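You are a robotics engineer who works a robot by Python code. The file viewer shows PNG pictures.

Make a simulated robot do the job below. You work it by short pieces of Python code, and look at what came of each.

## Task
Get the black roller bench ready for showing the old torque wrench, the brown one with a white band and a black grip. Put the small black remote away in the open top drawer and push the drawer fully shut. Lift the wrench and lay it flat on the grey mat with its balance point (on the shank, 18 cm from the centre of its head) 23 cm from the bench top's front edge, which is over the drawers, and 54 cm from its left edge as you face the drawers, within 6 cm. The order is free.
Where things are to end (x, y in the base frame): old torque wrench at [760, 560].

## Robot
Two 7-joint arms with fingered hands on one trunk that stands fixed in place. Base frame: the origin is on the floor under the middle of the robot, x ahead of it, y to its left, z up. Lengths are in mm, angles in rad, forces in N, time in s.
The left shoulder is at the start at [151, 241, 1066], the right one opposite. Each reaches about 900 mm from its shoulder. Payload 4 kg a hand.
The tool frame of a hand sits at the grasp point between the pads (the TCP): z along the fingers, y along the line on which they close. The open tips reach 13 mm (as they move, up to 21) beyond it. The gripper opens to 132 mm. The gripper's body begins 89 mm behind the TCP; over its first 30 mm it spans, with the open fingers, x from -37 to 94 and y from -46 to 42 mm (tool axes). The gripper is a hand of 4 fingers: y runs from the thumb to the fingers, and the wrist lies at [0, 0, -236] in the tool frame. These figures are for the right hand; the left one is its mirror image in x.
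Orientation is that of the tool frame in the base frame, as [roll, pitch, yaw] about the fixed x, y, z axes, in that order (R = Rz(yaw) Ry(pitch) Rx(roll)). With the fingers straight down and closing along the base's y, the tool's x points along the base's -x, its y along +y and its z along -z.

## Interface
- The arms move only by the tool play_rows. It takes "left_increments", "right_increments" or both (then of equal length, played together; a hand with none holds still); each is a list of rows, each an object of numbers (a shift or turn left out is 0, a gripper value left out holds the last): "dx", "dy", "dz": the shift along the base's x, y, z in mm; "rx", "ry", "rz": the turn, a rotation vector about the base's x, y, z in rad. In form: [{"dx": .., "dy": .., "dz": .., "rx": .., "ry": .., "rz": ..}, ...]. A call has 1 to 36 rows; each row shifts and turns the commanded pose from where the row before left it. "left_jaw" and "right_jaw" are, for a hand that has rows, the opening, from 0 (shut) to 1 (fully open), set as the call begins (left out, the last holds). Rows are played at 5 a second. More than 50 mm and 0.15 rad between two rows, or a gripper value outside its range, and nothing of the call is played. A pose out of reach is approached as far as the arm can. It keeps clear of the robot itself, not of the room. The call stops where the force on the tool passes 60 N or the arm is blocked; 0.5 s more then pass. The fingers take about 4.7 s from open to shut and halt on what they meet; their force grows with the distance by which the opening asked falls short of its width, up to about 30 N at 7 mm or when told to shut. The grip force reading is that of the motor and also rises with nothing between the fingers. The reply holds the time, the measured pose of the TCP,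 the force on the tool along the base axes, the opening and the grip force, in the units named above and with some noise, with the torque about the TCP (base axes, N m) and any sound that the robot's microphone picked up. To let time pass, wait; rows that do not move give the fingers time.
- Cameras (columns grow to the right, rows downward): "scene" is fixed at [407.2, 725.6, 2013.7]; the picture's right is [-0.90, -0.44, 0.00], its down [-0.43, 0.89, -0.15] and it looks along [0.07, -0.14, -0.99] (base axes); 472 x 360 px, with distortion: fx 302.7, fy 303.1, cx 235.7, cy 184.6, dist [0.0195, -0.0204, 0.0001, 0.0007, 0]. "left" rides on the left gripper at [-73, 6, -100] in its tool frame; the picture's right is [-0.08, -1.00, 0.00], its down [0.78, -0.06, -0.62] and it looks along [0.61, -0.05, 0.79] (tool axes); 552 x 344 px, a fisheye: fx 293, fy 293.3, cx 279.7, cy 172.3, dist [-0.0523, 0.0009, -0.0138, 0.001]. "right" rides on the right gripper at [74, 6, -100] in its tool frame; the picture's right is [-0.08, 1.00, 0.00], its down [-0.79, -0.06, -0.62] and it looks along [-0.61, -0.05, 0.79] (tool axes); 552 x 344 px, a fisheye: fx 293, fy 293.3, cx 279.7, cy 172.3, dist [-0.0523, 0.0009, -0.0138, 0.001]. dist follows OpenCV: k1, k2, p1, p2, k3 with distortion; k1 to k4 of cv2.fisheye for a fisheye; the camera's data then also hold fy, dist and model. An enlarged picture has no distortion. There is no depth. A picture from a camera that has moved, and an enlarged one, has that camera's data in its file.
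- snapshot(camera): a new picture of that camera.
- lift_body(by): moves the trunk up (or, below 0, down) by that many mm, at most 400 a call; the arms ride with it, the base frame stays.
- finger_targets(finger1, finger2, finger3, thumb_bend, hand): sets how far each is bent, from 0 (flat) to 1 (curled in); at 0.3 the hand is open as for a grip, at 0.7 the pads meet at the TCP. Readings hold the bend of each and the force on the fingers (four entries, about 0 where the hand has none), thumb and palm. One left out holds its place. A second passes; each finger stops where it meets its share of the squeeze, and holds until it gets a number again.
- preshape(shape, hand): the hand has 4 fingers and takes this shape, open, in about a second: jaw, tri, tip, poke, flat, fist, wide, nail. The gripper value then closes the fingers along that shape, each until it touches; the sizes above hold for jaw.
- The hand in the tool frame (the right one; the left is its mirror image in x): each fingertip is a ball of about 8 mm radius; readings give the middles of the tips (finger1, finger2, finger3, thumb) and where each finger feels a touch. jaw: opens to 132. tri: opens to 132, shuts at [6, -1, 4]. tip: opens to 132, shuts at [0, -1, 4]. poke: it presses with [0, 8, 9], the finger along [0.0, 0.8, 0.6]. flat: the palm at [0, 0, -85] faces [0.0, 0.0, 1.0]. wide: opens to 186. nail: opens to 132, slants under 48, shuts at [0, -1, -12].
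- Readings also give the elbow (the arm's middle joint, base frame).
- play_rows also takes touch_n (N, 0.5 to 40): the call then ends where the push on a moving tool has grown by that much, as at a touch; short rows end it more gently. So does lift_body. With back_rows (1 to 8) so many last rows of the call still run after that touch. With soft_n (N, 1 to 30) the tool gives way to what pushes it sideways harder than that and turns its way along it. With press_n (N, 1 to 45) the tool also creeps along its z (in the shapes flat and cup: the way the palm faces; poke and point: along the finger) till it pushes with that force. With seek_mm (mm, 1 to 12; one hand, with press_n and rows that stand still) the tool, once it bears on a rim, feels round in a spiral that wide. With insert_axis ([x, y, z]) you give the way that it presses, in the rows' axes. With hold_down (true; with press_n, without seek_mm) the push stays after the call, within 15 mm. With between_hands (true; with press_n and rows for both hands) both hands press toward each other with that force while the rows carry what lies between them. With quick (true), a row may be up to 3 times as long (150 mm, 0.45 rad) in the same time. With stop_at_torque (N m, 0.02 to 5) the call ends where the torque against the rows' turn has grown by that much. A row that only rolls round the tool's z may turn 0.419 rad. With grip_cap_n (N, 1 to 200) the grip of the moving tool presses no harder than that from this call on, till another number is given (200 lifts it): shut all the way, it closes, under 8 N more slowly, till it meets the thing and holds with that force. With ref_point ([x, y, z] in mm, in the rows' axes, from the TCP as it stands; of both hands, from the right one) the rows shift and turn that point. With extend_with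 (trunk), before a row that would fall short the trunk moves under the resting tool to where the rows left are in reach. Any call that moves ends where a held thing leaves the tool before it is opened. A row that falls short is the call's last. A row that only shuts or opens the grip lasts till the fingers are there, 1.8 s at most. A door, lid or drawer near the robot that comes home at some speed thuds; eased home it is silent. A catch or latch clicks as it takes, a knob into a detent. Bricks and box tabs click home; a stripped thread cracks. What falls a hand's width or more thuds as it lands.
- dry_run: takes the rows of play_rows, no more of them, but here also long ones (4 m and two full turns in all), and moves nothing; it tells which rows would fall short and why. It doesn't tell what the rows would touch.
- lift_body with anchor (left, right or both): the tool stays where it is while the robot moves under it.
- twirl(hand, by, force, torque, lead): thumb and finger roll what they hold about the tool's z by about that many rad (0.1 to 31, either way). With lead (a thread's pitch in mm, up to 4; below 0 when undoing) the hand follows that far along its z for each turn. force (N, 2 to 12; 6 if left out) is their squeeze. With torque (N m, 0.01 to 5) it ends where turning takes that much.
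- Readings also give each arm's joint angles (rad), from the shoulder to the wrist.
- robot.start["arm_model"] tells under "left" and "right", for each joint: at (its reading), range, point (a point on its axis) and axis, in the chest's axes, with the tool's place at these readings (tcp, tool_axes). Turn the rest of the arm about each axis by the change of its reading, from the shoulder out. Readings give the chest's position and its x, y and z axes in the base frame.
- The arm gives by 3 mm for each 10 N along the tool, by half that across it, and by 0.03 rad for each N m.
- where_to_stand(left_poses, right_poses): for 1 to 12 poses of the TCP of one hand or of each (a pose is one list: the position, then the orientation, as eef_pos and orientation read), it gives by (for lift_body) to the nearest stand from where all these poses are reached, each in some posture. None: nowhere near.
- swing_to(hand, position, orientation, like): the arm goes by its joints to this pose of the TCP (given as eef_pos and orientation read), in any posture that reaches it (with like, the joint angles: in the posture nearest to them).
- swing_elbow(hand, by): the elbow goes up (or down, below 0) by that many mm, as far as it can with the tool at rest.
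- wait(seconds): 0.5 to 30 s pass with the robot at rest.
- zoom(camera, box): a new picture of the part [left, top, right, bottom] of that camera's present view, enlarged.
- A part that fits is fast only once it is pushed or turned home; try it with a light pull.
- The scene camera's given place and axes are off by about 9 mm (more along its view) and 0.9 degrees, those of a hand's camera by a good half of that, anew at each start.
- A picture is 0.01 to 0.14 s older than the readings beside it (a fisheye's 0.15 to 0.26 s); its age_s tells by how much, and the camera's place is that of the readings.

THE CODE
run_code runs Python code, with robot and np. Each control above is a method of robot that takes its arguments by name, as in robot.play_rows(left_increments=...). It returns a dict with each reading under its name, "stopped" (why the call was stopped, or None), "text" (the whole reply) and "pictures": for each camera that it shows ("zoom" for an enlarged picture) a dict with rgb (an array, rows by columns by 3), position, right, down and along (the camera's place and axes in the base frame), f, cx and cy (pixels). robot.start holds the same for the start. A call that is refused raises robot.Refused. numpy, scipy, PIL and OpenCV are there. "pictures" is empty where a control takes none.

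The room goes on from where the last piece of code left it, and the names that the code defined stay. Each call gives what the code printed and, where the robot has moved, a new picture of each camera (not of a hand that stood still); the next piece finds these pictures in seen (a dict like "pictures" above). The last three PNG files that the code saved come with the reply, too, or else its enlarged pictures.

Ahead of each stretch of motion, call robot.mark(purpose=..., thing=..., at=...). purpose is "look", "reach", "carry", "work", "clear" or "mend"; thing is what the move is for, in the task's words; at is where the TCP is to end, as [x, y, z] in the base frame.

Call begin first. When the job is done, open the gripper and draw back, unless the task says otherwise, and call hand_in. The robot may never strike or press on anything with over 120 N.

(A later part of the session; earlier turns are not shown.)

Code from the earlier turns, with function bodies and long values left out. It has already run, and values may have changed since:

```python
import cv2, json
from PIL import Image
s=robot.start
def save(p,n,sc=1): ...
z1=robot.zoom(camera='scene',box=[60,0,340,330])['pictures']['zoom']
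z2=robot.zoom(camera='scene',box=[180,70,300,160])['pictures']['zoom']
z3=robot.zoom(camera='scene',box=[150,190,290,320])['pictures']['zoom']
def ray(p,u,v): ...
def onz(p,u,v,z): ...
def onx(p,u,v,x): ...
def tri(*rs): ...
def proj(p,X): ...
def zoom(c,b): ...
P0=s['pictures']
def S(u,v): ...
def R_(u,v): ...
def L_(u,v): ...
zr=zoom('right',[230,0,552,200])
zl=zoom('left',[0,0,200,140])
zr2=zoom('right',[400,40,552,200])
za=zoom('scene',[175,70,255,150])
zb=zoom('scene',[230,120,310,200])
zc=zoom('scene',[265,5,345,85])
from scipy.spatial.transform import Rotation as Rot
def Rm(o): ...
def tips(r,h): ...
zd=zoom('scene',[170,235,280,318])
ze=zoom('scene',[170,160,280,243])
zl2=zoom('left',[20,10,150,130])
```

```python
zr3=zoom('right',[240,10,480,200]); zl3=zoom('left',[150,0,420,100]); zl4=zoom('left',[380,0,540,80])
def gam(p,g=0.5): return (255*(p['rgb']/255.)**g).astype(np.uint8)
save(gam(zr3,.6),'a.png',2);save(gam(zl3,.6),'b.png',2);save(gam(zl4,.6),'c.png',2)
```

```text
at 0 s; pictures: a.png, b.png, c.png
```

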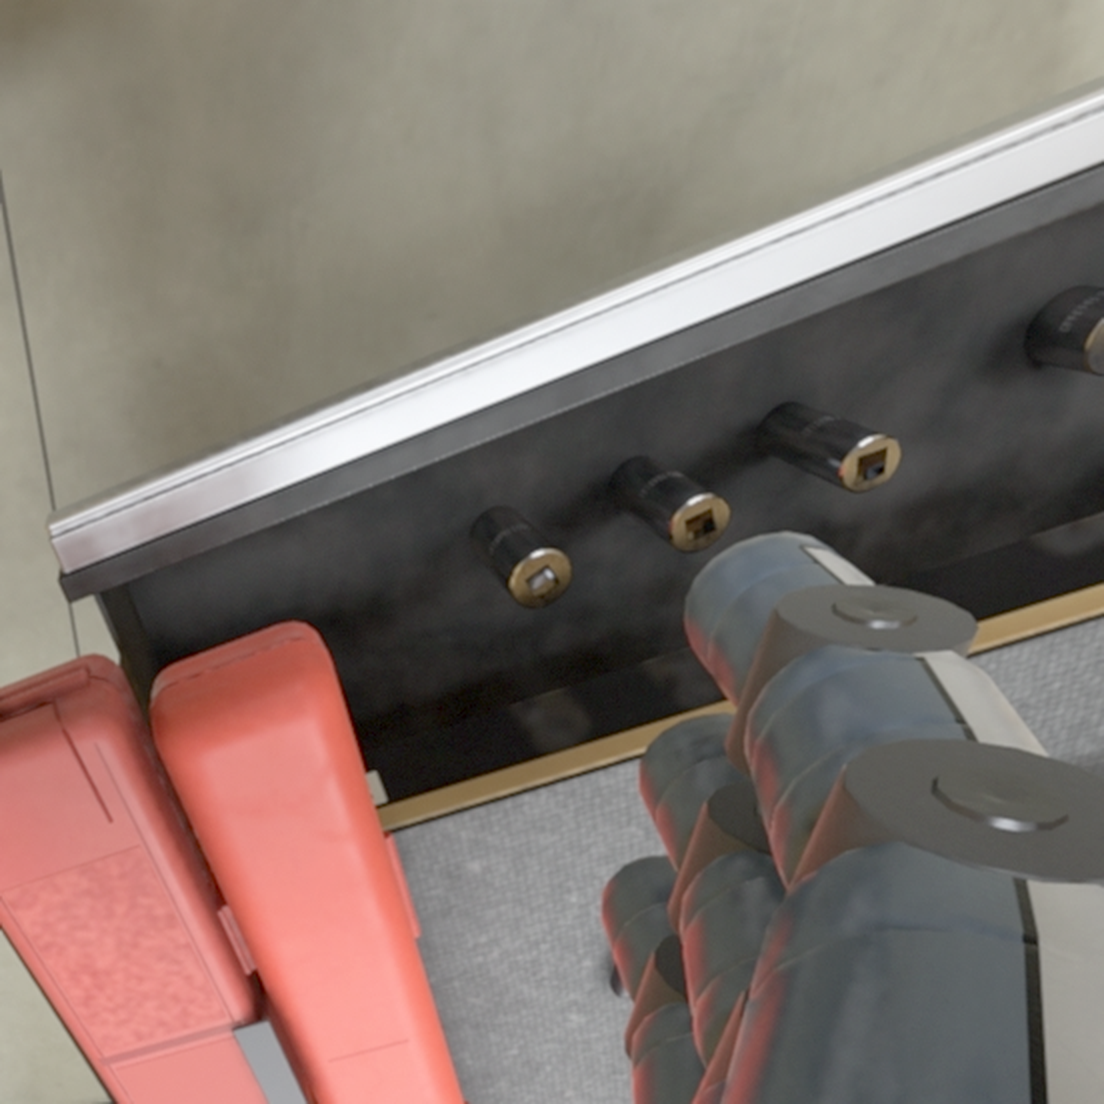

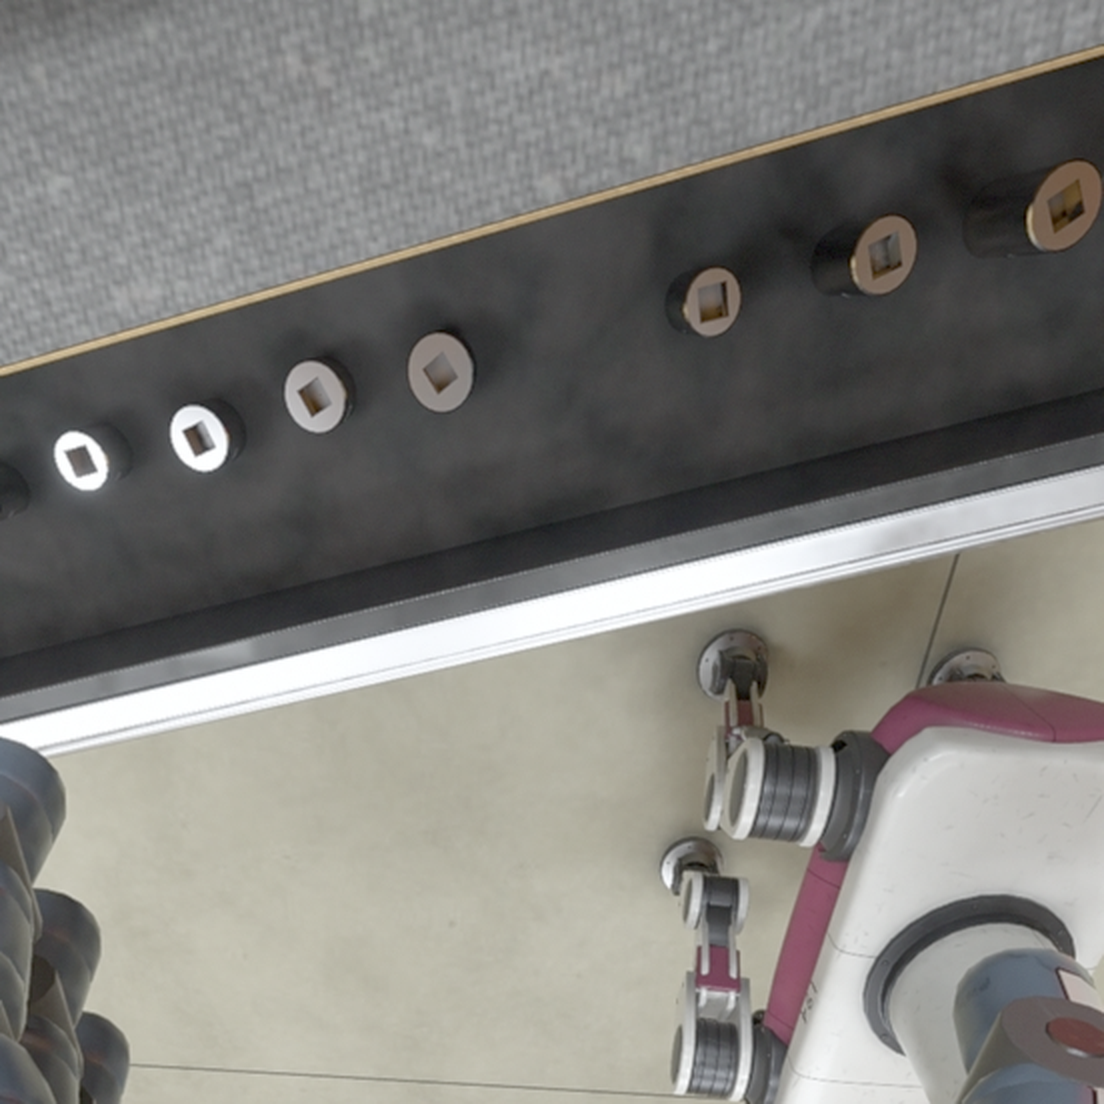

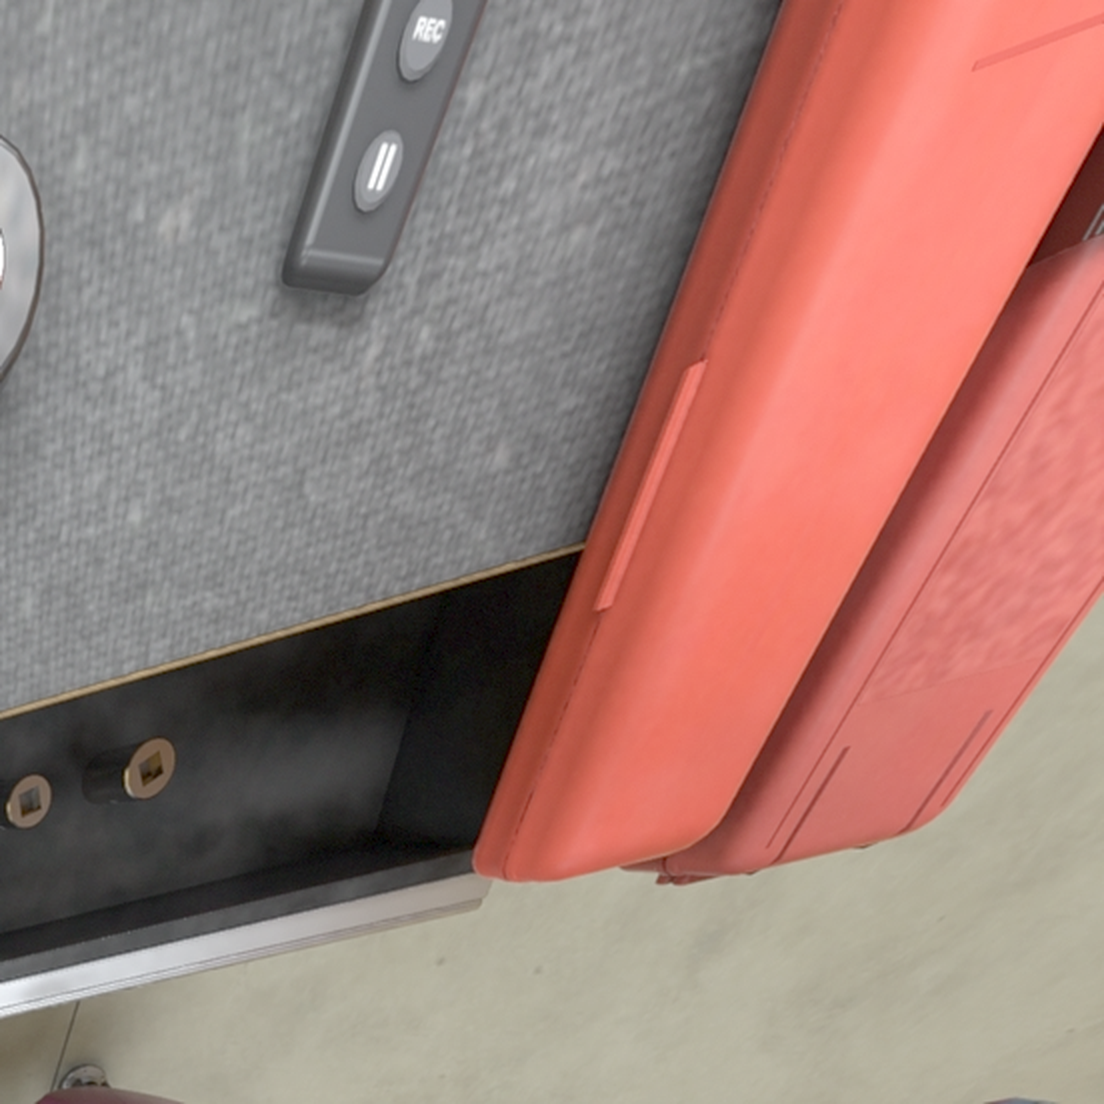

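```python
from scipy.optimize import least_squares
# each picture: camera name, correction is in the camera's own axes
def tag(p,c): p['cam']=c; return p
for z in (z1,z2,z3,za,zb,zc,zd,ze,P0['scene']): tag(z,'scene')
for z in (zl,zl2,zl3,zl4,P0['left']): tag(z,'left')
for z in (zr,zr2,zr3,P0['right']): tag(z,'right')
obs=[]
def add(p,sc=2,**k):
    for n,(u,v) in k.items(): obs.append((p,n,(u+.5)/sc-.5,(v+.5)/sc-.5))
add(zd,s1=(480,346),s2=(494,205),s3=(524,69),n28=(161,99),FL=(322,671),n0=(146,185),dfl=(635,586),hl=(720,584))
add(ze,s4=(537,575),s5=(567,444),s6=(580,313),s7=(609,186),dot=(269,119))
add(zb,s7=(213,548),s6=(183,680),t1=(258,266),t2=(282,116),L0=(279,412),L1=(347,443),L2=(414,472))
add(zc,R2=(410,438),R1=(470,463))
add(za,t2=(774,562),t3=(798,412),pause=(481,256),rec=(436,235))
add(zl,s1=(716,889),s2=(774,866),s3=(839,855),s4=(903,832),s5=(973,819),s6=(1041,794),dot=(924,409),n28=(446,608),FL=(395,911),dfl=(664,1018),n0=(391,631),hl=(695,1050))
add(zl3,s4=(81,460),s5=(199,438),s6=(315,397),s7=(440,372),t1=(712,301),t2=(885,255),t3=(1066,205))
add(zl4,t2=(28,801),t3=(151,768),pause=(380,167),rec=(428,30))
add(zr3,t3=(540,577),t2=(700,522),t1=(871,462))
add(zr,s7=(595,726),s6=(680,701),s5=(771,664),s4=(866,634),s3=(975,591),dot=(793,952))
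known={'L%d'%i:tips(s,'left')[i] for i in range(3)}; known.update({'R%d'%i:tips(s,'right')[i] for i in (1,2)})
CAL={c:np.zeros(6) for c in ('scene','left','right')}
def cray(p,u,v,cal=None):
    c=(cal or CAL)[p['cam']]
    o,d=ray(p,u,v); A=np.stack([p['right'],p['down'],p['along']],1)
    return o+A@c[:3], Rot.from_rotvec(A@c[3:]).apply(d)
PT={}
def ba():
    global CAL
    names=sorted({o[1] for o in obs})
    raw=[(ray(p,u,v),np.stack([p['right'],p['down'],p['along']],1),p['cam'],n) for p,n,u,v in obs]
    x0=[]
    for n in names:
        x0.append(known[n] if n in known else tri(*[r[0] for r in raw if r[3]==n])[0])
    cs=['scene','left','right']
    def f(x):
        cal={c:x[6*i:6*i+6] for i,c in enumerate(cs)}; X=dict(zip(names,x[18:].reshape(-1,3))); r=[]
        for (o,d),A,c,n in raw:
            o2=o+A@cal[c][:3]; d2=Rot.from_rotvec(A@cal[c][3:]).apply(d); e=X[n]-o2; e=e/np.linalg.norm(e)
            r+=list(np.cross(e,d2)/(0.0006 if c=='scene' else 0.002))
        for c in cs:
            k=1 if c=='scene' else .6
            r+=list(cal[c][:3]/(6*k))+list(cal[c][3:]/(0.01*k))
        for n in known:
            if n in X: r+=list((X[n]-known[n])/1.5)
        return np.array(r)
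    so=least_squares(f,np.r_[np.zeros(18),np.ravel(x0)],x_scale='jac',loss='soft_l1')
    CAL={c:so.x[6*i:6*i+6] for i,c in enumerate(cs)}
    sd=np.sqrt(np.diag(np.linalg.inv(so.jac.T@so.jac)))
    print(so.cost,CAL)
    for n,x,e in zip(names,so.x[18:].reshape(-1,3),sd[18:].reshape(-1,3)): PT[n]=x; print(n,x.round(1),e.round(1))
    res=so.fun[:3*len(obs)].reshape(-1,3)
    print([(o[0]['cam'],o[1],round(float(np.linalg.norm(r)),1)) for o,r in zip(obs,res) if np.linalg.norm(r)>1.5])
ba()
def cz(p,u,v,z,sc=2):
    o,d=cray(p,(u+.5)/sc-.5,(v+.5)/sc-.5); return o+d*(z-o[2])/d[2]
```

```text
8.774357387770719 {'scene': array([-2.815, -6.849,  2.77 ,  0.008,  0.001,  0.003]), 'left': array([  1.358,   0.542, -11.172,  -0.001,  -0.002,   0.002]), 'right': array([-3.477,  4.619,  2.621, -0.005, -0.005,  0.001])}
FL [ 383.2 1013.5  870.3] [2.9 4.8 7.4]
L0 [ 463.3  534.2 1177.3] [1.  1.  1.5]
L1 [ 439.6  534.1 1177.6] [1.  1.  1.5]
L2 [ 416.8  533.4 1178. ] [1.  1.  1.5]
R1 [ 457.5  123.6 1123.7] [1.1 1.2 1.4]
R2 [ 480.7  124.1 1123.9] [1.1 1.2 1.4]
dfl [270.3 942.4 782.4] [3.4 4.6 8.2]
dot [623.2 576.8 913.3] [2.2 2.1 5.9]
hl [236.9 924.7 785. ] [3.6 4.5 8.2]
n0 [535.7 865.6 903.8] [2.5 3.5 6.5]
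n28 [546.3 831.8 903.3] [2.4 3.2 6.4]
pause [710.9 281.8 892. ] [3.4 4.  9.7]
rec [733.  281.7 892.2] [3.5 3.8 9.1]
s1 [377.4 887.  720.3] [3.1 4.5 8.5]
s2 [400.5 825.  719.1] [3.  4.  8.5]
s3 [415.5 760.4 721.2] [2.8 3.6 8. ]
s4 [438.1 698.3 720.6] [2.7 3.2 7.8]
s5 [452.9 633.9 721.4] [2.6 2.9 7.7]
s6 [475.5 572.  722.9] [2.5 2.7 7.6]
s7 [490.3 507.8 722.4] [2.4 2.6 7.5]
t1 [527.8 382.2 763.6] [2.2 2.5 7. ]
t2 [549.4 309.9 763.7] [2.2 2.7 7.2]
t3 [571.3 236.8 763.7] [2.3 3.1 7.5]
[]
at 0 s; pictures: none, as the robot has not moved
```

```python
def cproj(p,X):
    c=CAL[p['cam']]; A=np.stack([p['right'],p['down'],p['along']],1)
    q=dict(p); Rr=Rot.from_rotvec(A@c[3:])
    q['position']=np.array(p['position'])+A@c[:3]
    for k in ('right','down','along'): q[k]=Rr.apply(p[k])
    return proj(q,X)
def over(p,X,n,sc=2,raw=True,g=1):
    im=cv2.resize(gam(p,g),None,fx=sc,fy=sc,interpolation=cv2.INTER_CUBIC)
    if len(X):
      for u,v in cproj(p,X): cv2.circle(im,(int(round((u+.5)*sc-.5)),int(round((v+.5)*sc-.5))),3,(0,255,0),-1)
      if raw:
        for u,v in proj(p,X): cv2.circle(im,(int(round((u+.5)*sc-.5)),int(round((v+.5)*sc-.5))),3,(255,255,0),-1)
    Image.fromarray(im).save(n)
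over(P0['left'],tips(s,'left'),'a.png',2.2,g=.7);over(P0['right'],tips(s,'right'),'b.png',2.2,g=.7)
```

```text
at 0 s; pictures: a.png, b.png
```

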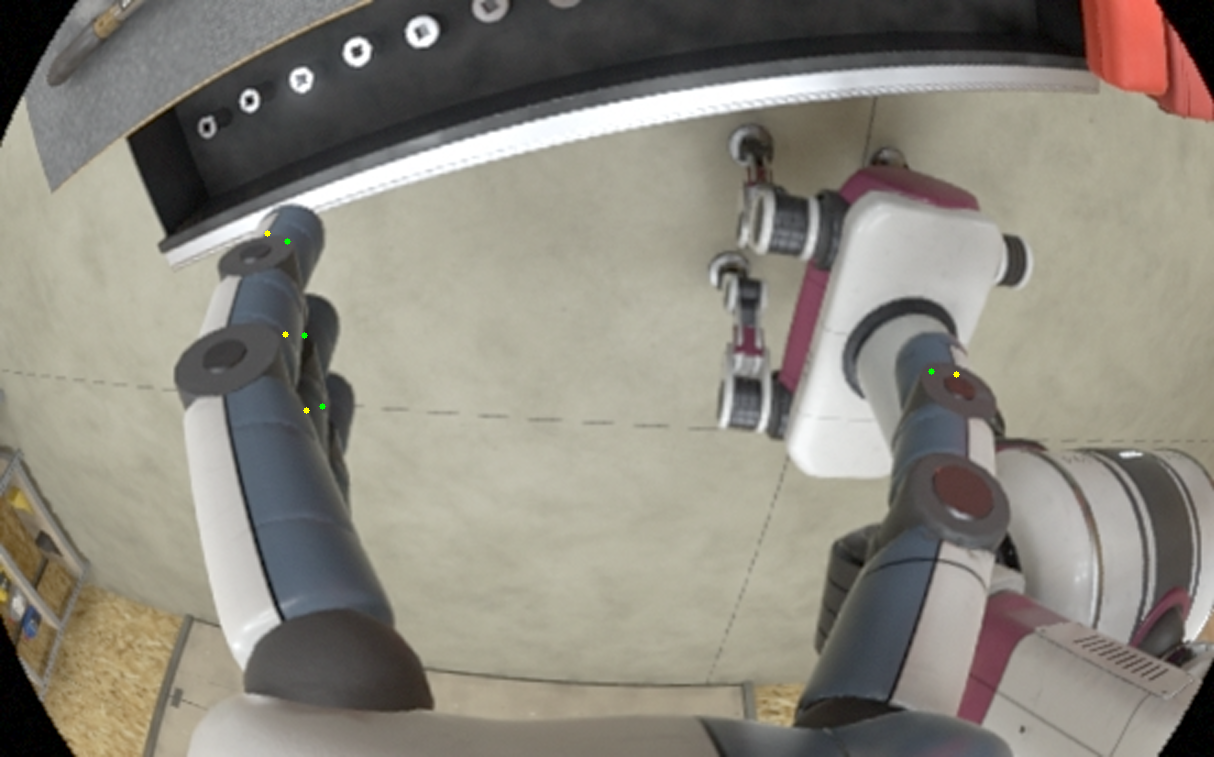

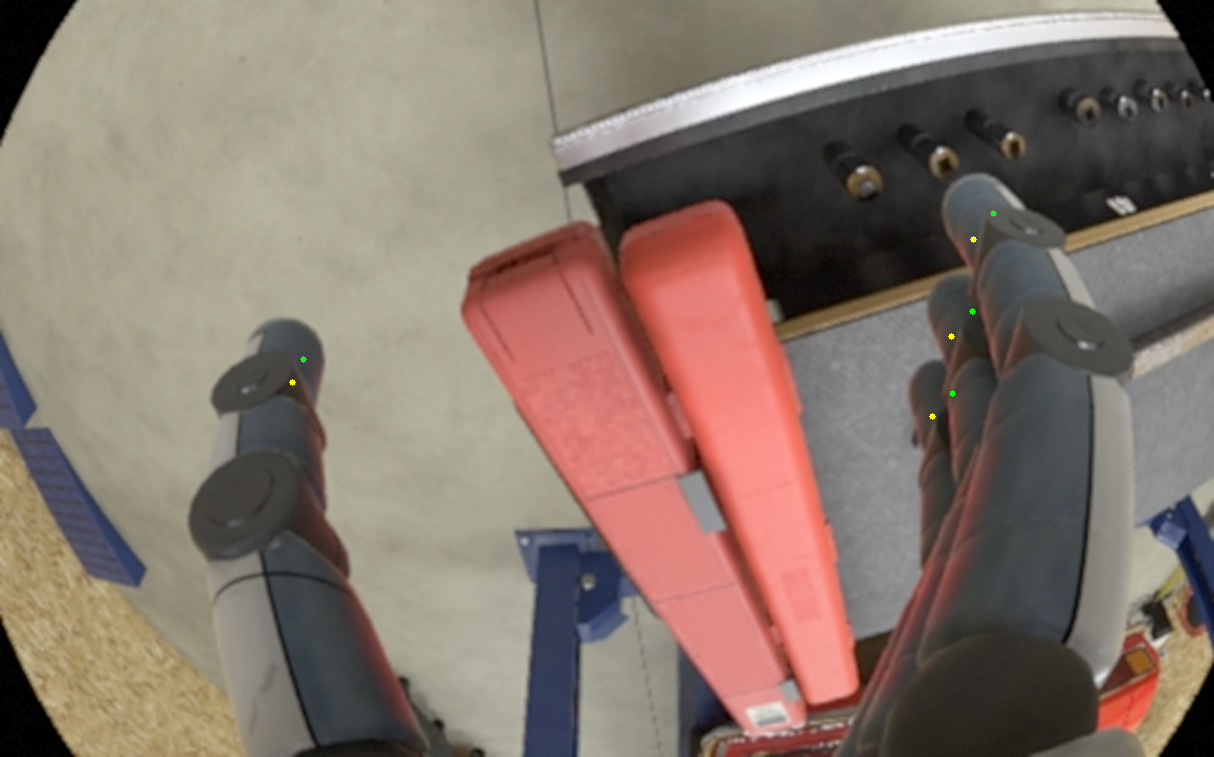

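```python
add(P0['left'],2.2,l0=(292,237),l1=(309,327),l2=(328,401),l3=(929,366))
add(P0['right'],2.2,r0=(977,208),r1=(958,308),r2=(938,390),r3=(289,353))
known.update({'l%d'%i:tips(s,'left')[i] for i in range(4)});known.update({'r%d'%i:tips(s,'right')[i] for i in range(4)})
add(zr3,hr=(48,527),dfr=(68,601)); add(zc,hr=(312,591),dfr=(249,572))
ba()
ZT=PT['FL'][2]
print('front edge',cz(zd,322,671,ZT),cz(ze,540,0,ZT),cz(za,760,55,ZT), cz(zr3,400,829,ZT), cz(zr3,1100,617,ZT),cz(zl4,580,543,ZT),cz(zl3,0,367,ZT))
print('BL',cz(P0['scene'],192,726,ZT,2.5),cz(P0['scene'],327,152,ZT,2.5))
print('remote top corners',[cz(za,u,v,PT['rec'][2]-2).round(1) for u,v in [(424,194),(535,243),(503,303),(391,254)]])
print('head',cz(za,416,539,PT['dot'][2]+12), cz(za,356,560,PT['dot'][2]+8),cz(za,478,560,PT['dot'][2]+8),cz(za,420,486,PT['dot'][2]+8))
print('shank',cz(ze,238,115,PT['dot'][2]-5),cz(ze,304,123,PT['dot'][2]-5))
print('end',cz(zd,106,435,ZT+15))
print('red edge',cz(za,410,0,ZT+10),cz(za,940,70,ZT+10))
```

```text
12.01527576370723 {'scene': array([-3.207, -4.556,  4.176,  0.011,  0.001,  0.003]), 'left': array([  0.879,   1.954, -13.141,  -0.002,  -0.001,   0.002]), 'right': array([ 0.165,  5.353,  2.647, -0.005, -0.004,  0.002])}
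FL [ 383.5 1010.7  874.7] [2.5 4.  3.9]
L0 [ 463.3  534.3 1177.3] [0.9 1.  1.5]
L1 [ 439.6  534.1 1177.5] [0.9 1.  1.5]
L2 [ 416.8  533.5 1178. ] [1.  1.  1.5]
R1 [ 457.8  123.5 1123.8] [1.  1.2 1.4]
R2 [ 480.9  124.  1124. ] [1.  1.2 1.4]
dfl [271.3 939.7 787.6] [3.  3.9 4.5]
dfr [547.5   5.7 804.7] [2.2 2.3 5.9]
dot [622.4 576.7 917.1] [1.7 1.7 2.9]
hl [238.2 922.1 790.2] [3.1 3.8 4.7]
hr [515.6   0.3 801.6] [1.9 2.2 5.7]
l0 [ 464.   533.7 1177.7] [0.9 1.  1.3]
l1 [ 439.9  534.1 1177.3] [1.  1.  1.3]
l2 [ 417.6  533.3 1178. ] [1.1 1.  1.2]
l3 [ 440.   383.2 1178.1] [1.1 1.2 1.3]
n0 [535.2 864.  907.7] [2.  3.  3.2]
n28 [545.7 830.4 907.2] [2.  2.9 3.1]
pause [710.3 282.5 895.3] [3.  3.3 7.8]
r0 [ 433.8  123.6 1123.5] [0.9 1.1 1.3]
r1 [ 457.5  123.4 1124. ] [1.  1.  1.2]
r2 [ 480.6  123.7 1123.9] [1.1 1.  1.2]
r3 [ 457.4  -24.9 1124.2] [1.2 1.4 1.4]
rec [732.3 282.4 895.6] [3.  3.  7.1]
s1 [377.8 884.6 725.9] [2.7 3.8 4.8]
s2 [400.8 823.  724.7] [2.6 3.5 4.8]
s3 [415.8 758.8 727.1] [2.4 3.1 4.3]
s4 [438.3 697.1 726.5] [2.3 2.8 4. ]
s5 [453.  633.  727.5] [2.2 2.5 4. ]
s6 [475.5 571.5 728.9] [2.1 2.2 3.9]
s7 [490.2 507.6 728.7] [2.  2.  3.8]
t1 [527.5 382.9 769.7] [1.8 1.7 3.3]
t2 [548.9 311.1 770. ] [1.8 1.5 3.3]
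t3 [570.6 238.6 770.4] [1.8 1.5 3.5]
[('right', 'dfr', 1.8)]
front edge [ 383.477 1010.752  874.71 ] [545.924 469.403 874.71 ] [645.535 133.243 874.71 ] [643.799 153.507 874.71 ] [562.831 422.317 874.71 ] [645.931 129.368 874.71 ] [487.678 660.373 874.71 ]
BL [ 840.889 1144.71   874.71 ] [1101.723  278.598  874.71 ]
remote top corners [array([746.1, 266.7, 893.6]), array([692.2, 266. , 893.6]), array([692.4, 297.1, 893.6]), array([746.6, 298.1, 893.6])]
head [669.866 419.623 929.051] [689.225 437.573 925.051] [643.454 415.419 925.051] [679.715 397.045 925.051]
shank [636.434 580.24  912.051] [609.249 570.99  912.051]
end [505.869 963.216 889.71 ]
red edge [796.079 182.799 884.71 ] [568.098 109.946 884.71 ]
at 0 s; pictures: none, as the robot has not moved
```

```python
FL=PT['FL'].copy(); e=np.array([.2862,-.9582,0]); n=np.array([.9582,.2862,0]); Z=np.array([0,0,1.])
def B(a,b,z): return np.array([*(FL+a*e+b*n)[:2],z])
def toB(X): X=np.array(X); return np.array([(X-FL)@e,(X-FL)@n,X[2]]).round(1)
for k in ('s7','t1','t3','dfl','dfr','hl','hr','dot'): print(k,toB(PT[k]))
R0=np.diag([-1.,1,-1])
def Rz(a): return Rot.from_euler('z',a,degrees=True).as_matrix()
def pose(p,R): return [float(x) for x in list(p)+list(Rot.from_matrix(R).as_euler('xyz'))]
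def row(dp,dr): return dict(zip(('dx','dy','dz','rx','ry','rz'),[float(x) for x in list(dp)+list(dr)]))
def longrows(p,R,ws):
    out=[]
    for q,Q in ws:
        out.append(row(np.array(q)-p,Rot.from_matrix(Q@R.T).as_rotvec())); p=np.array(q,float);R=Q
    return out
last=s
def cur(h): return np.array(last[h+'_eef_pos'],float),Rm(last[h+'_orientation'])
for yaw in (106.6,-73.4):
    Q=Rz(yaw)@R0
    ws=[([719,282,980],R0),([719,282,897],R0),([719,282,960],R0),(B(578,-66,950),Q),(B(578,-66,708),Q),(B(578,-66,950),Q),([618,592,980],Q),([618,592,905],Q),([618,592,960],Q),([760,560,960],Q),([760,560,905],Q)]
    print(robot.dry_run(left_increments=longrows(*cur('left'),ws))['text'])
    print(robot.where_to_stand(left_poses=[pose(*w) for w in ws])['text'])
```

```text
s7 [512.6 -41.7 728.7]
t1 [642.8 -41.7 769.7]
t3 [793.4 -41.7 770.4]
dfl [  36.  -127.8  787.6]
dfr [1010.  -130.5  804.7]
hl [  43.3 -164.6  790.2]
hr [1006.1 -162.6  801.6]
dot [484.3 104.8 917.1]
left hand would fall short: row 1, 2, 3, 4, 5, 6, 7, 10, 11 (row 1: the arm would meet the robot's body; short by 387.0 mm and 0.0 rad; no clear posture reaches the last pose from here; it does with the tool turned by [0.157, -0.506, 0.0] rad about the base axes; with extend_with the robot looks for a place from which the rows are in reach)
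left fingertips at the last pose, as now bent (base frame): [[682.0, 562.0, 900.0], [689.0, 540.0, 900.0], [695.0, 518.0, 900.0], [832.0, 583.0, 901.0]]
by: None
left hand would fall short: row 1, 2, 3, 4, 5, 6, 7, 10, 11 (row 1: the arm would meet the robot's body; short by 387.0 mm and 0.0 rad; no clear posture reaches the last pose from here; it does with the tool turned by [0.454, -0.244, 0.0] rad about the base axes; with extend_with the robot looks for a place from which the rows are in reach)
left fingertips at the last pose, as now bent (base frame): [[837.0, 560.0, 900.0], [830.0, 582.0, 900.0], [824.0, 605.0, 900.0], [687.0, 540.0, 901.0]]
by: None
at 0 s; pictures: scene
```

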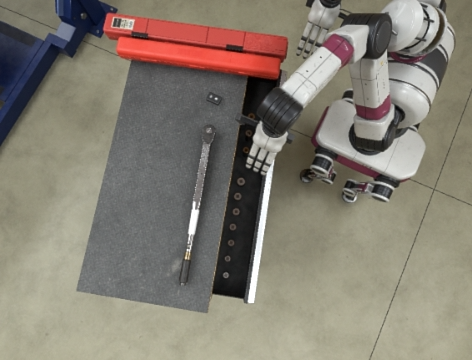

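```python
AM=s['arm_model']
def chest(r=None):
    r=r or last
    return np.array(r['chest position']),np.array(r['chest axes']).T
def fk(h,q,ch=None):
    m=AM[h]; R=np.eye(3); t=np.zeros(3); pts=[]
    for i in range(7):
        a=np.array(m['axis'][i]);a=a/np.linalg.norm(a);p=np.array(m['point'][i])
        pts.append(R@p+t)
        Ri=cv2.Rodrigues(a*(q[i]-m['at'][i]))[0]
        t=t+R@(p-Ri@p); R=R@Ri
    c,C=ch or chest()
    return c+C@(R@np.array(m['tcp'])+t), C@R@np.array(m['tool_axes']).T, c+np.array(pts)@C.T
def ik(h,p,R,q0,elb=None,w=0.02,ch=None):
    lo,hi=np.array(AM[h]['range']).T
    def f(q):
        a,A,P=fk(h,q,ch); r=list((a-p)/10)+list(cv2.Rodrigues(A@R.T)[0].ravel()*30)
        r+=list((q-q0)*w)
        if elb is not None: r+=list((P[3]-elb)/3000)
        return np.array(r)
    so=least_squares(f,np.clip(q0,lo+1e-3,hi-1e-3),bounds=(lo,hi))
    a,A,P=fk(h,so.x,ch)
    return so.x,np.linalg.norm(a-p).round(1),np.linalg.norm(cv2.Rodrigues(A@R.T)[0]).round(3),P[3].round()
print(fk('left',s['left_joint angles']))
print(fk('right',s['right_joint angles']))
def wts(h,ws):
    return robot.where_to_stand(**{h+'_poses':[pose(*w) for w in ws]})['text']
Q=Rz(106.6)@R0;Q2=Rz(-73.4)@R0
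for w in [([719,282,897],R0),(B(578,-66,708),Q),(B(578,-66,708),Q2),(B(578,-66,950),Q),([618,592,905],Q),([760,560,905],Q),([760,560,905],Q2),([745,555,905],Q),([730,550,905],Q),([700,550,905],Q)]:
    print(np.round(w[0]),wts('left',[w]),wts('right',[w]))
```

```text
(array([ 440.717,  461.249, 1181.84 ]), array([[-1.   ,  0.001, -0.001],
       [ 0.001,  1.   , -0.   ],
       [ 0.001, -0.   , -1.   ]]), array([[ 151.324,  170.696, 1066.138],
       [ 151.338,  241.696, 1066.138],
       [ 205.718,  211.077, 1148.051],
       [ 340.834,  168.326, 1344.43 ],
       [ 383.896,  256.338, 1384.557],
       [ 440.948,  461.333, 1418.167],
       [ 440.864,  461.313, 1363.149]]))
(array([ 458.735,   50.258, 1128.967]), array([[-1.   ,  0.002,  0.002],
       [ 0.002,  1.   ,  0.   ],
       [-0.002, -0.   , -1.   ]]), array([[ 151.256, -169.704, 1066.138],
       [ 151.242, -240.704, 1066.138],
       [ 207.841, -251.641, 1151.453],
       [ 348.22 , -247.831, 1348.751],
       [ 394.604, -155.37 , 1371.187],
       [ 458.294,   50.295, 1365.319],
       [ 458.424,   50.286, 1310.354]]))
[719 282 897] by: 0.0 by: None
[486. 438. 708.] by: 0.0 by: None
[486. 438. 708.] by: 0.0 by: None
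[486. 438. 950.] by: 0.0 by: None
[618 592 905] by: 0.0 by: None
[760 560 905] by: None by: None
[760 560 905] by: None by: None
[745 555 905] by: None by: None
[730 550 905] by: None by: None
[700 550 905] by: None by: None
at 0 s; pictures: scene
```

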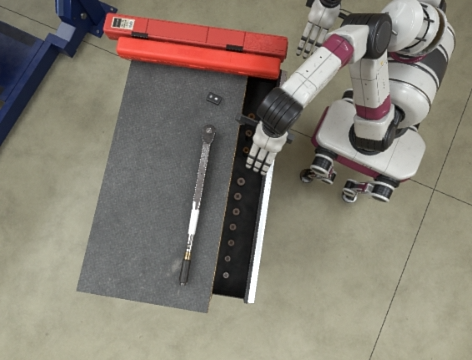

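```python
def lean(d,a):
    d=np.array(d,float);d/=np.linalg.norm(d)
    return Rot.from_rotvec(np.cross(-Z,d)*np.radians(a)).as_matrix()
for x in (640,660,670,680,690):
    print(x,wts('left',[([x,550,905],Q)]),wts('left',[([x,550,905],Q2)]))
for a in (0,5,8,10,12,15,20):
  for QQ in (Q,Q2):
    T=lean(n,a)@QQ
    ws=[([560,592,1000],T),([618,592,905],T),([618,592,935],T),([760,560,935],T),([760,560,905],T)]
    print(a,wts('left',[ws[-1]]),robot.dry_run(left_increments=longrows(*cur('left'),ws))['text'].split('\n')[0][:260], ik('left',np.array([760,560,905.]),T,np.array([1.5,.4,-.5,.6,0,-1.5,0]))[:2])
# finger shape from the own camera
p,R=cur('left')
def tool_on_x(pic,u,v,x,sc,p,R):
    o,d=cray(pic,(u+.5)/sc-.5,(v+.5)/sc-.5); o=R.T@(o-p); d=R.T@d
    return (o+d*(x-o[0])/d[0]).round(1)
print([tool_on_x(P0['left'],u,v,x,2.2,p,R) for u,v,x in [(258,253,-32),(225,355,-33),(335,660,-33),(958,387,-9),(963,490,-10)]])
```

```text
640 by: 0.0 by: 0.0
660 by: 0.0 by: 0.0
670 by: 0.0 by: 0.0
680 by: 0.0 by: 0.0
690 by: 0.0 by: 0.0
0 by: None left hand would fall short: row 4, 5 (row 4: the arm is stretched; short by 46.0 mm and 0.0 rad; no clear posture reaches the last pose from here; it does with the tool turned by [0.157, -0.506, 0.0] rad about the base axes; with extend_with the robot looks fo (array([ 2.167,  0.415, -0.82 ,  0.184,  0.731, -1.564,  2.886]), np.float64(17.4))
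0 by: None left hand would fall short: row 4, 5 (row 4: the arm is stretched; short by 44.0 mm and 0.0 rad; no clear posture reaches the last pose from here; it does with the tool turned by [0.454, -0.244, 0.0] rad about the base axes; with extend_with the robot looks fo (array([ 2.172,  0.42 , -0.745,  0.184,  0.654, -1.56 , -0.25 ]), np.float64(17.4))
5 by: None left hand would fall short: row 4, 5 (row 4: the arm is stretched; short by 17.0 mm and 0.0 rad; the last pose is in reach with the trunk moved by -50.0 mm; with extend_with the robot looks for a place from which the rows are in reach) (array([ 2.179,  0.432, -0.658,  0.184,  0.583, -1.503,  2.892]), np.float64(4.9))
5 by: None left hand would fall short: row 4, 5 (row 4: the arm is stretched; short by 18.0 mm and 0.0 rad; the last pose is in reach with the trunk moved by -50.0 mm; with extend_with the robot looks for a place from which the rows are in reach) (array([ 2.185,  0.439, -0.562,  0.184,  0.484, -1.499, -0.241]), np.float64(4.9))
8 by: None every row is in reach (array([ 2.223,  0.327, -0.986,  0.41 ,  0.921, -1.414,  2.772]), np.float64(0.0))
8 by: None every row is in reach (array([ 2.231,  0.332, -0.94 ,  0.41 ,  0.872, -1.406, -0.363]), np.float64(0.0))
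10 by: None every row is in reach (array([ 2.191,  0.231, -1.27 ,  0.57 ,  1.244, -1.41 ,  2.658]), np.float64(0.0))
10 by: None every row is in reach (array([ 2.246,  0.253, -1.075,  0.57 ,  1.033, -1.353, -0.457]), np.float64(0.0))
12 by: None every row is in reach (array([ 2.224,  0.188, -1.223,  0.681,  1.218, -1.342,  2.602]), np.float64(0.0))
12 by: None every row is in reach (array([ 2.253,  0.2  , -1.136,  0.681,  1.124, -1.311, -0.526]), np.float64(0.0))
15 by: None every row is in reach (array([ 2.29 ,  0.153, -1.109,  0.812,  1.139, -1.224,  2.544]), np.float64(0.0))
15 by: None every row is in reach (array([ 2.276,  0.147, -1.145,  0.812,  1.179, -1.239, -0.605]), np.float64(0.0))
20 by: 0.0 every row is in reach (array([ 2.409,  0.142, -0.92 ,  0.983,  1.012, -1.016,  2.477]), np.float64(0.0))
20 by: 0.0 every row is in reach (array([ 2.312,  0.084, -1.13 ,  0.983,  1.257, -1.126, -0.723]), np.float64(0.0))
[array([-32. ,  68.7, -19. ]), array([-33. ,  57.5, -50.7]), array([-33. ,  27.2, -90.6]), array([ -9. , -71.2, -16.2]), array([-10. , -57.8, -47. ])]
at 0 s; pictures: scene
```

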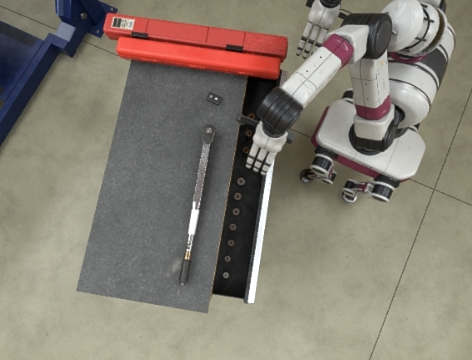

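```python
Pp=lean(n,20)@Q2; T=lean(n,8)@Q2
rest=[([719,282,897],R0),([719,282,950],R0),(B(579,-70,930),Q2),(B(579,-60,708),Q2),(B(579,-70,850),Q2),(B(450,-240,850),Pp),(B(430,-235,765),Pp),(B(430,-60,765),Pp),(B(440,-90,950),T),([618,592,960],T),([618,592,905],T),([618,592,935],T),([760,560,935],T),([760,560,905],T)]
for pre in ([([719,282,990],R0)],[([600,440,1050],R0),([719,282,990],R0)],[([580,460,1000],R0),([719,282,980],R0)],[([600,400,1050],R0),([719,282,980],R0)]):
    print(robot.dry_run(left_increments=longrows(*cur('left'),pre+rest))['text'].split('\n')[0])
q0=np.array(s['left_joint angles'])
for el in ([400,200,1300],[400,300,1300],[400,400,1250],[400,450,1100],[400,400,950]):
    print(el,ik('left',np.array([719,282,990.]),R0,q0,np.array(el),w=0.001))
```

```text
left hand would fall short: row 1, 2, 3, 4, 5, 6, 7, 8, 9, 10 (row 1: the arm would meet the robot's body; short by 382.0 mm and 0.0 rad; another posture of the arm reaches the last pose; with extend_with the robot looks for a place from which the rows are in reach)
left hand would fall short: row 8 (row 8: joint 1, 4 at its end (1 is at the shoulder); short by 42.0 mm and 0.07 rad; another posture of the arm reaches the last pose; with extend_with the robot looks for a place from which the rows are in reach)
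left hand would fall short: row 2, 8 (row 2: the arm would meet the robot's body; short by 170.0 mm and 0.0 rad; another posture of the arm reaches the last pose; with extend_with the robot looks for a place from which the rows are in reach)
left hand would fall short: row 1, 2, 3, 4, 5, 6, 7, 8, 9, 10, 11 (row 1: the arm would meet the robot's body; short by 214.0 mm and 0.0 rad; another posture of the arm reaches the last pose; with extend_with the robot looks for a place from which the rows are in reach)
[400, 200, 1300] (array([ 2.6  , -0.345, -0.839,  1.124,  0.834, -1.453,  1.061]), np.float64(0.0), np.float64(0.0), array([ 431.,  147., 1243.]))
[400, 300, 1300] (array([ 2.785,  0.153,  0.124,  1.124, -0.205, -1.271,  1.618]), np.float64(0.0), np.float64(0.0), array([ 408.,  290., 1291.]))
[400, 400, 1250] (array([ 2.745,  0.3  ,  0.389,  1.124, -0.497, -1.328,  1.777]), np.float64(0.0), np.float64(0.0), array([ 409.,  332., 1277.]))
[400, 450, 1100] (array([ 2.576, -0.364, -0.897,  1.124,  0.884, -1.477,  1.04 ]), np.float64(0.0), np.float64(0.0), array([ 434.,  142., 1237.]))
[400, 400, 950] (array([ 2.573, -0.366, -0.904,  1.124,  0.89 , -1.48 ,  1.038]), np.float64(0.0), np.float64(0.0), array([ 434.,  141., 1236.]))
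at 0 s; pictures: scene
```

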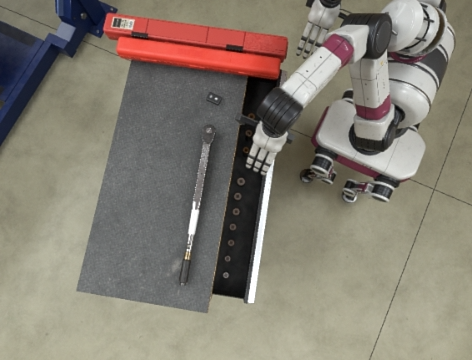

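```python
pre=np.array([719,282,985.])
for seed in ([2.7,.3,.4,1.12,-.5,-1.3,1.8],[2.6,.45,.75,1.12,-.9,-1.45,1.95],[2.45,.55,1.05,1.12,-1.15,-1.6,2.05]):
    q1,er,_,el=ik('left',pre,R0,np.array(seed))
    print(q1,er,el)
    for t in np.linspace(0,1,7):
        a,A,P=fk('left',q0+(q1-q0)*t); print('  ',a.round(),A[:,2].round(2),P[3].round())
    q=q1
    for w in rest:
        q,er,eo,el=ik('left',np.array(w[0],float),w[1],q); print('     ',np.round(w[0]),q.round(2),er,el)
```

```text
[ 2.722  0.342  0.467  1.133 -0.581 -1.34   1.822] 0.0 [ 410.  344. 1269.]
   [ 441.  461. 1182.] [-0. -0. -1.] [ 341.  168. 1344.]
   [ 472.  462. 1110.] [-0.26 -0.04 -0.96] [ 362.  202. 1336.]
   [ 507.  450. 1048.] [-0.42  0.   -0.91] [ 380.  233. 1324.]
   [551. 423. 997.] [-0.46  0.07 -0.89] [ 394.  263. 1310.]
   [603. 382. 964.] [-0.38  0.12 -0.92] [ 404.  290. 1296.]
   [660. 331. 957.] [-0.22  0.1  -0.97] [ 409.  317. 1282.]
   [719. 282. 985.] [ 0. -0. -1.] [ 410.  344. 1269.]
      [719 282 897] [ 2.64  0.32  0.37  1.24 -0.54 -1.12  1.82] 0.0 [ 427.  339. 1248.]
      [719 282 950] [ 2.7   0.32  0.39  1.19 -0.53 -1.24  1.81] 0.0 [ 416.  339. 1265.]
      [482. 436. 930.] [ 2.97  1.45  0.82  2.05 -1.37 -1.73  0.86] 0.0 [ 204.  580. 1109.]
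      [492. 439. 708.] [ 2.6   1.31  0.46  1.99 -1.64 -1.05  0.9 ] 0.0 [ 249.  570. 1102.]
      [482. 436. 850.] [ 2.71  1.5   0.87  2.09 -1.51 -1.58  0.86] 0.0 [ 200.  582. 1083.]
      [282. 511. 850.] [ 1.73  2.53  1.65  2.51 -1.59 -1.04  0.3 ] 6.9 [-104.  464. 1133.]
      [281. 531. 765.] [ 1.79  2.45  1.3   2.45 -1.92 -0.89  0.37] 0.0 [ -92.  483. 1103.]
      [449. 582. 765.] [ 1.83  1.91  1.43  2.06 -1.84 -0.99  0.52] 0.0 [  66.  575. 1074.]
      [423. 563. 950.] [ 2.1   1.81  1.83  1.99 -1.5  -1.81  0.47] 0.0 [  97.  582. 1067.]
      [618 592 960] [ 2.44  1.25  1.32  1.27 -1.53 -1.66  0.3 ] 0.0 [ 278.  558. 1121.]
      [618 592 905] [ 2.35  1.28  1.29  1.33 -1.53 -1.54  0.32] 0.0 [ 271.  563. 1104.]
      [618 592 935] [ 2.37  1.27  1.34  1.3  -1.54 -1.62  0.31] 0.0 [ 274.  560. 1111.]
      [760 560 935] [ 2.18  0.6   1.38  0.24 -1.45 -1.58 -0.08] 0.0 [ 447.  410. 1120.]
      [760 560 905] [ 2.15  0.68  1.36  0.41 -1.43 -1.51  0.01] 0.0 [ 434.  435. 1109.]
[ 2.618  0.474  0.78   1.133 -0.867 -1.457  1.956] 0.0 [ 416.  379. 1238.]
   [ 441.  461. 1182.] [-0. -0. -1.] [ 341.  168. 1344.]
   [ 468.  456. 1095.] [-0.34 -0.07 -0.94] [ 368.  209. 1332.]
   [ 498.  439. 1024.] [-0.54 -0.01 -0.84] [ 391.  246. 1314.]
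   [539. 407. 969.] [-0.58  0.09 -0.81] [ 406.  281. 1294.]
   [592. 363. 937.] [-0.48  0.15 -0.87] [ 416.  314. 1275.]
   [654. 314. 940.] [-0.27  0.12 -0.95] [ 419.  346. 1256.]
   [719. 282. 985.] [ 0.  0. -1.] [ 416.  379. 1238.]
      [719 282 897] [ 2.56  0.46  0.63  1.24 -0.82 -1.23  1.96] 0.0 [ 428.  377. 1220.]
      [719 282 950] [ 2.62  0.45  0.66  1.19 -0.79 -1.34  1.94] 0.0 [ 419.  374. 1239.]
      [482. 436. 930.] [ 2.94  1.45  0.85  2.05 -1.37 -1.74  0.86] 0.0 [ 204.  580. 1107.]
      [492. 439. 708.] [ 2.53  1.34  0.55  1.99 -1.65 -1.09  0.89] 0.0 [ 244.  572. 1093.]
      [482. 436. 850.] [ 2.66  1.5   0.92  2.09 -1.52 -1.58  0.86] 0.0 [ 200.  583. 1082.]
      [282. 511. 850.] [ 1.71  2.53  1.66  2.51 -1.58 -1.03  0.3 ] 6.9 [-103.  463. 1137.]
      [281. 531. 765.] [ 1.77  2.45  1.31  2.45 -1.92 -0.87  0.38] 0.0 [ -90.  484. 1107.]
      [449. 582. 765.] [ 1.6   1.9   1.59  2.06 -1.81 -0.91  0.54] 0.0 [  73.  576. 1097.]
      [423. 563. 950.] [ 1.87  1.83  2.01  1.99 -1.47 -1.75  0.46] 0.0 [  90.  580. 1085.]
      [618 592 960] [ 2.46  1.24  1.29  1.27 -1.52 -1.66  0.3 ] 0.0 [ 277.  557. 1123.]
      [618 592 905] [ 2.29  1.29  1.37  1.33 -1.56 -1.56  0.32] 0.0 [ 271.  563. 1099.]
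      [618 592 935] [ 2.38  1.27  1.33  1.3  -1.54 -1.61  0.31] 0.0 [ 274.  560. 1111.]
      [760 560 935] [ 2.18  0.6   1.37  0.24 -1.44 -1.57 -0.08] 0.0 [ 447.  410. 1120.]
      [760 560 905] [ 2.15  0.68  1.35  0.41 -1.42 -1.51  0.01] 0.0 [ 434.  435. 1109.]
[ 2.481  0.562  1.094  1.133 -1.11  -1.59   2.043] 0.0 [ 425.  402. 1202.]
   [ 441.  461. 1182.] [-0. -0. -1.] [ 341.  168. 1344.]
   [ 465.  448. 1080.] [-0.41 -0.09 -0.91] [ 376.  213. 1326.]
   [ 490.  423. 1001.] [-0.64 -0.01 -0.76] [ 403.  254. 1301.]
   [529. 385. 943.] [-0.68  0.13 -0.72] [ 421.  291. 1275.]
   [584. 336. 914.] [-0.55  0.2  -0.81] [ 431.  327. 1248.]
   [650. 292. 927.] [-0.31  0.14 -0.94] [ 432.  364. 1224.]
   [719. 282. 985.] [-0.  0. -1.] [ 425.  402. 1202.]
      [719 282 897] [ 2.44  0.57  0.92  1.24 -1.07 -1.36  2.06] 0.0 [ 430.  405. 1185.]
      [719 282 950] [ 2.52  0.54  0.92  1.19 -1.01 -1.45  2.03] 0.0 [ 423.  398. 1209.]
      [482. 436. 930.] [ 2.96  1.45  0.82  2.05 -1.37 -1.73  0.86] 0.0 [ 204.  580. 1109.]
      [492. 439. 708.] [ 2.57  1.33  0.5   1.99 -1.64 -1.07  0.89] 0.0 [ 247.  571. 1098.]
      [482. 436. 850.] [ 2.69  1.5   0.89  2.09 -1.51 -1.58  0.86] 0.0 [ 200.  582. 1083.]
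      [282. 511. 850.] [ 1.72  2.53  1.66  2.51 -1.58 -1.03  0.3 ] 6.9 [-103.  463. 1136.]
      [281. 531. 765.] [ 1.78  2.45  1.31  2.45 -1.92 -0.88  0.38] 0.0 [ -90.  484. 1106.]
      [449. 582. 765.] [ 1.61  1.9   1.59  2.06 -1.81 -0.91  0.54] 0.0 [  73.  576. 1097.]
      [423. 563. 950.] [ 1.88  1.83  2.01  1.99 -1.47 -1.75  0.46] 0.0 [  90.  580. 1085.]
      [618 592 960] [ 2.46  1.24  1.3   1.27 -1.52 -1.66  0.3 ] 0.0 [ 277.  557. 1123.]
      [618 592 905] [ 2.44  1.27  1.16  1.33 -1.5  -1.51  0.32] 0.0 [ 270.  562. 1112.]
      [618 592 935] [ 2.49  1.26  1.18  1.3  -1.49 -1.58  0.31] 0.0 [ 273.  559. 1121.]
      [760 560 935] [ 2.19  0.59  1.29  0.24 -1.36 -1.56 -0.08] 0.0 [ 447.  410. 1121.]
      [760 560 905] [ 2.16  0.68  1.28  0.41 -1.35 -1.5   0.01] 0.0 [ 434.  434. 1111.]
at 0 s; pictures: none, as the robot has not moved
```

```python
for pre in (np.array([715,284,1030.]),np.array([712,285,1045.])):
  for seed in ([2.8,.3,.45,1.05,-.55,-1.4,1.8],[2.7,.4,.7,1.05,-.8,-1.5,1.9]):
    q1,er,_,el=ik('left',pre,R0,np.array(seed)); print(q1,er,el)
    for t in np.linspace(0,1,9)[3:]:
        a,A,P=fk('left',q0+(q1-q0)*t); tp=a+np.array(s['left_fingertips'])@A.T
        print('  ',a.round(),tp[np.argmin(tp[:,2])].round(),tp[0].round())
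```

```text
[ 2.782  0.299  0.412  1.066 -0.497 -1.424  1.766] 0.0 [ 401.  331. 1286.]
   [ 523.  439. 1053.] [ 545.  512. 1039.] [ 545.  512. 1039.]
   [ 558.  417. 1023.] [ 582.  490. 1011.] [ 582.  490. 1011.]
   [ 595.  388. 1002.] [623. 460. 993.] [623. 460. 993.]
   [635. 354. 995.] [625. 279. 985.] [664. 425. 989.]
   [ 676.  317. 1004.] [669. 242. 995.] [704. 390. 999.]
   [ 715.  284. 1030.] [ 739.  358. 1025.] [ 739.  358. 1025.]
[ 2.701  0.421  0.696  1.066 -0.76  -1.515  1.892] 0.0 [ 407.  364. 1262.]
   [ 515.  429. 1030.] [ 537.  501. 1011.] [ 537.  501. 1011.]
   [548. 405. 997.] [575. 476. 981.] [575. 476. 981.]
   [587. 373. 978.] [618. 443. 965.] [618. 443. 965.]
   [629. 338. 975.] [614. 264. 965.] [662. 408. 966.]
   [673. 306. 992.] [663. 231. 983.] [704. 377. 987.]
   [ 715.  284. 1030.] [ 714.  359. 1025.] [ 739.  358. 1025.]
[ 2.808  0.277  0.372  1.048 -0.452 -1.446  1.739] 0.0 [ 396.  325. 1294.]
   [ 525.  438. 1061.] [ 547.  511. 1047.] [ 547.  511. 1047.]
   [ 559.  416. 1033.] [ 584.  489. 1021.] [ 584.  489. 1021.]
   [ 597.  388. 1015.] [ 624.  460. 1006.] [ 624.  460. 1006.]
   [ 636.  354. 1009.] [ 626.  279. 1000.] [ 664.  426. 1003.]
   [ 675.  318. 1019.] [ 669.  242. 1010.] [ 702.  390. 1014.]
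   [ 712.  285. 1045.] [ 711.  360. 1040.] [ 736.  359. 1040.]
[ 2.725  0.412  0.685  1.048 -0.74  -1.541  1.878] 0.0 [ 403.  361. 1268.]
   [ 516.  428. 1036.] [ 539.  500. 1017.] [ 539.  500. 1017.]
   [ 550.  403. 1005.] [577. 474. 989.] [577. 474. 989.]
   [588. 372. 988.] [619. 442. 975.] [619. 442. 975.]
   [629. 338. 987.] [614. 264. 978.] [663. 408. 979.]
   [ 672.  306. 1006.] [662. 231. 997.] [ 703.  377. 1001.]
   [ 712.  285. 1045.] [ 711.  360. 1040.] [ 736.  359. 1040.]
at 0 s; pictures: none, as the robot has not moved
```

```python
def show(r,h='left'):
    global last
    last=r
    print('stopped:',r['stopped'])
    print('\n'.join(l for l in r['text'].split('\n') if not l.startswith('right_' if h=='left' else 'left_') and not l.startswith('chest axes')))
robot.mark(purpose='reach',thing='small black remote',at=[719,282,898])
show(robot.swing_to(hand='left',position=[712,285,1045],orientation=pose([0,0,0],R0)[3:],like=[2.78,0.33,0.49,1.048,-0.56,-1.48,1.79]))
```

```text
stopped: None
clock: 3.4
left_eef_pos: [712.4, 284.2, 1044.3]
left_orientation: [3.14, -0.001, -3.141]
left_contact_force: [-0.3, 0.7, -0.6]
left_moment: [0.02, 0.01, 0.02]
left_width: 132.0
left_grasp_force: 0.0
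left_shape: jaw
left_bend: [0.3, 0.3, 0.3, 0.3]
left_finger forces: [0.0, 0.1, 0.1, 0.1, 0.0, 0.0]
left_fingertips: [[-23.6, 73.9, 4.9], [0.9, 74.6, 4.9], [22.6, 74.2, 4.5], [0.2, -76.2, 4.7]]
left_joint angles: [2.775, 0.332, 0.494, 1.04, -0.569, -1.482, 1.798]
left_elbow: [399.7, 339.2, 1284.0]
trunk travel left (down, up): [-85.0, 266.0]
chest position: [132.9, 0.4, 1074.0]
at 3 s; pictures: scene, left
```

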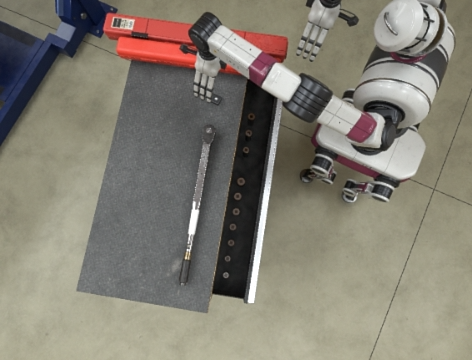

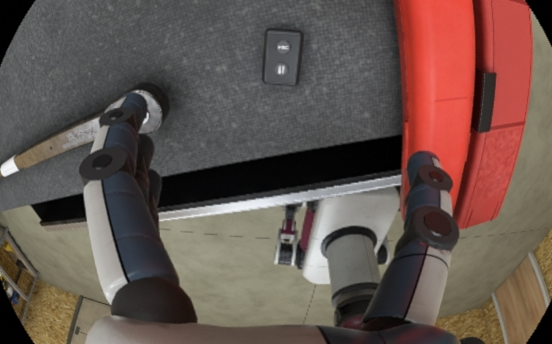

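```python
def zoom(c,b): return tag(robot.zoom(camera=c,box=b)['pictures']['zoom'],c)
P1={k:tag(v,k) for k,v in seen.items()}
y1=zoom('left',[235,10,330,105]); y2=zoom('left',[0,70,180,230]); y3=zoom('scene',[185,100,295,200])
save(gam(y1,.7),'a.png',2);save(gam(y2,.7),'b.png',2);save(gam(y3,.7),'c.png',2)
print(cproj(y1,[PT['rec'],PT['pause']])*2)
```

```text
[[559.328 476.289]
 [538.671 724.319]]
at 3 s; pictures: a.png, b.png, c.png
```

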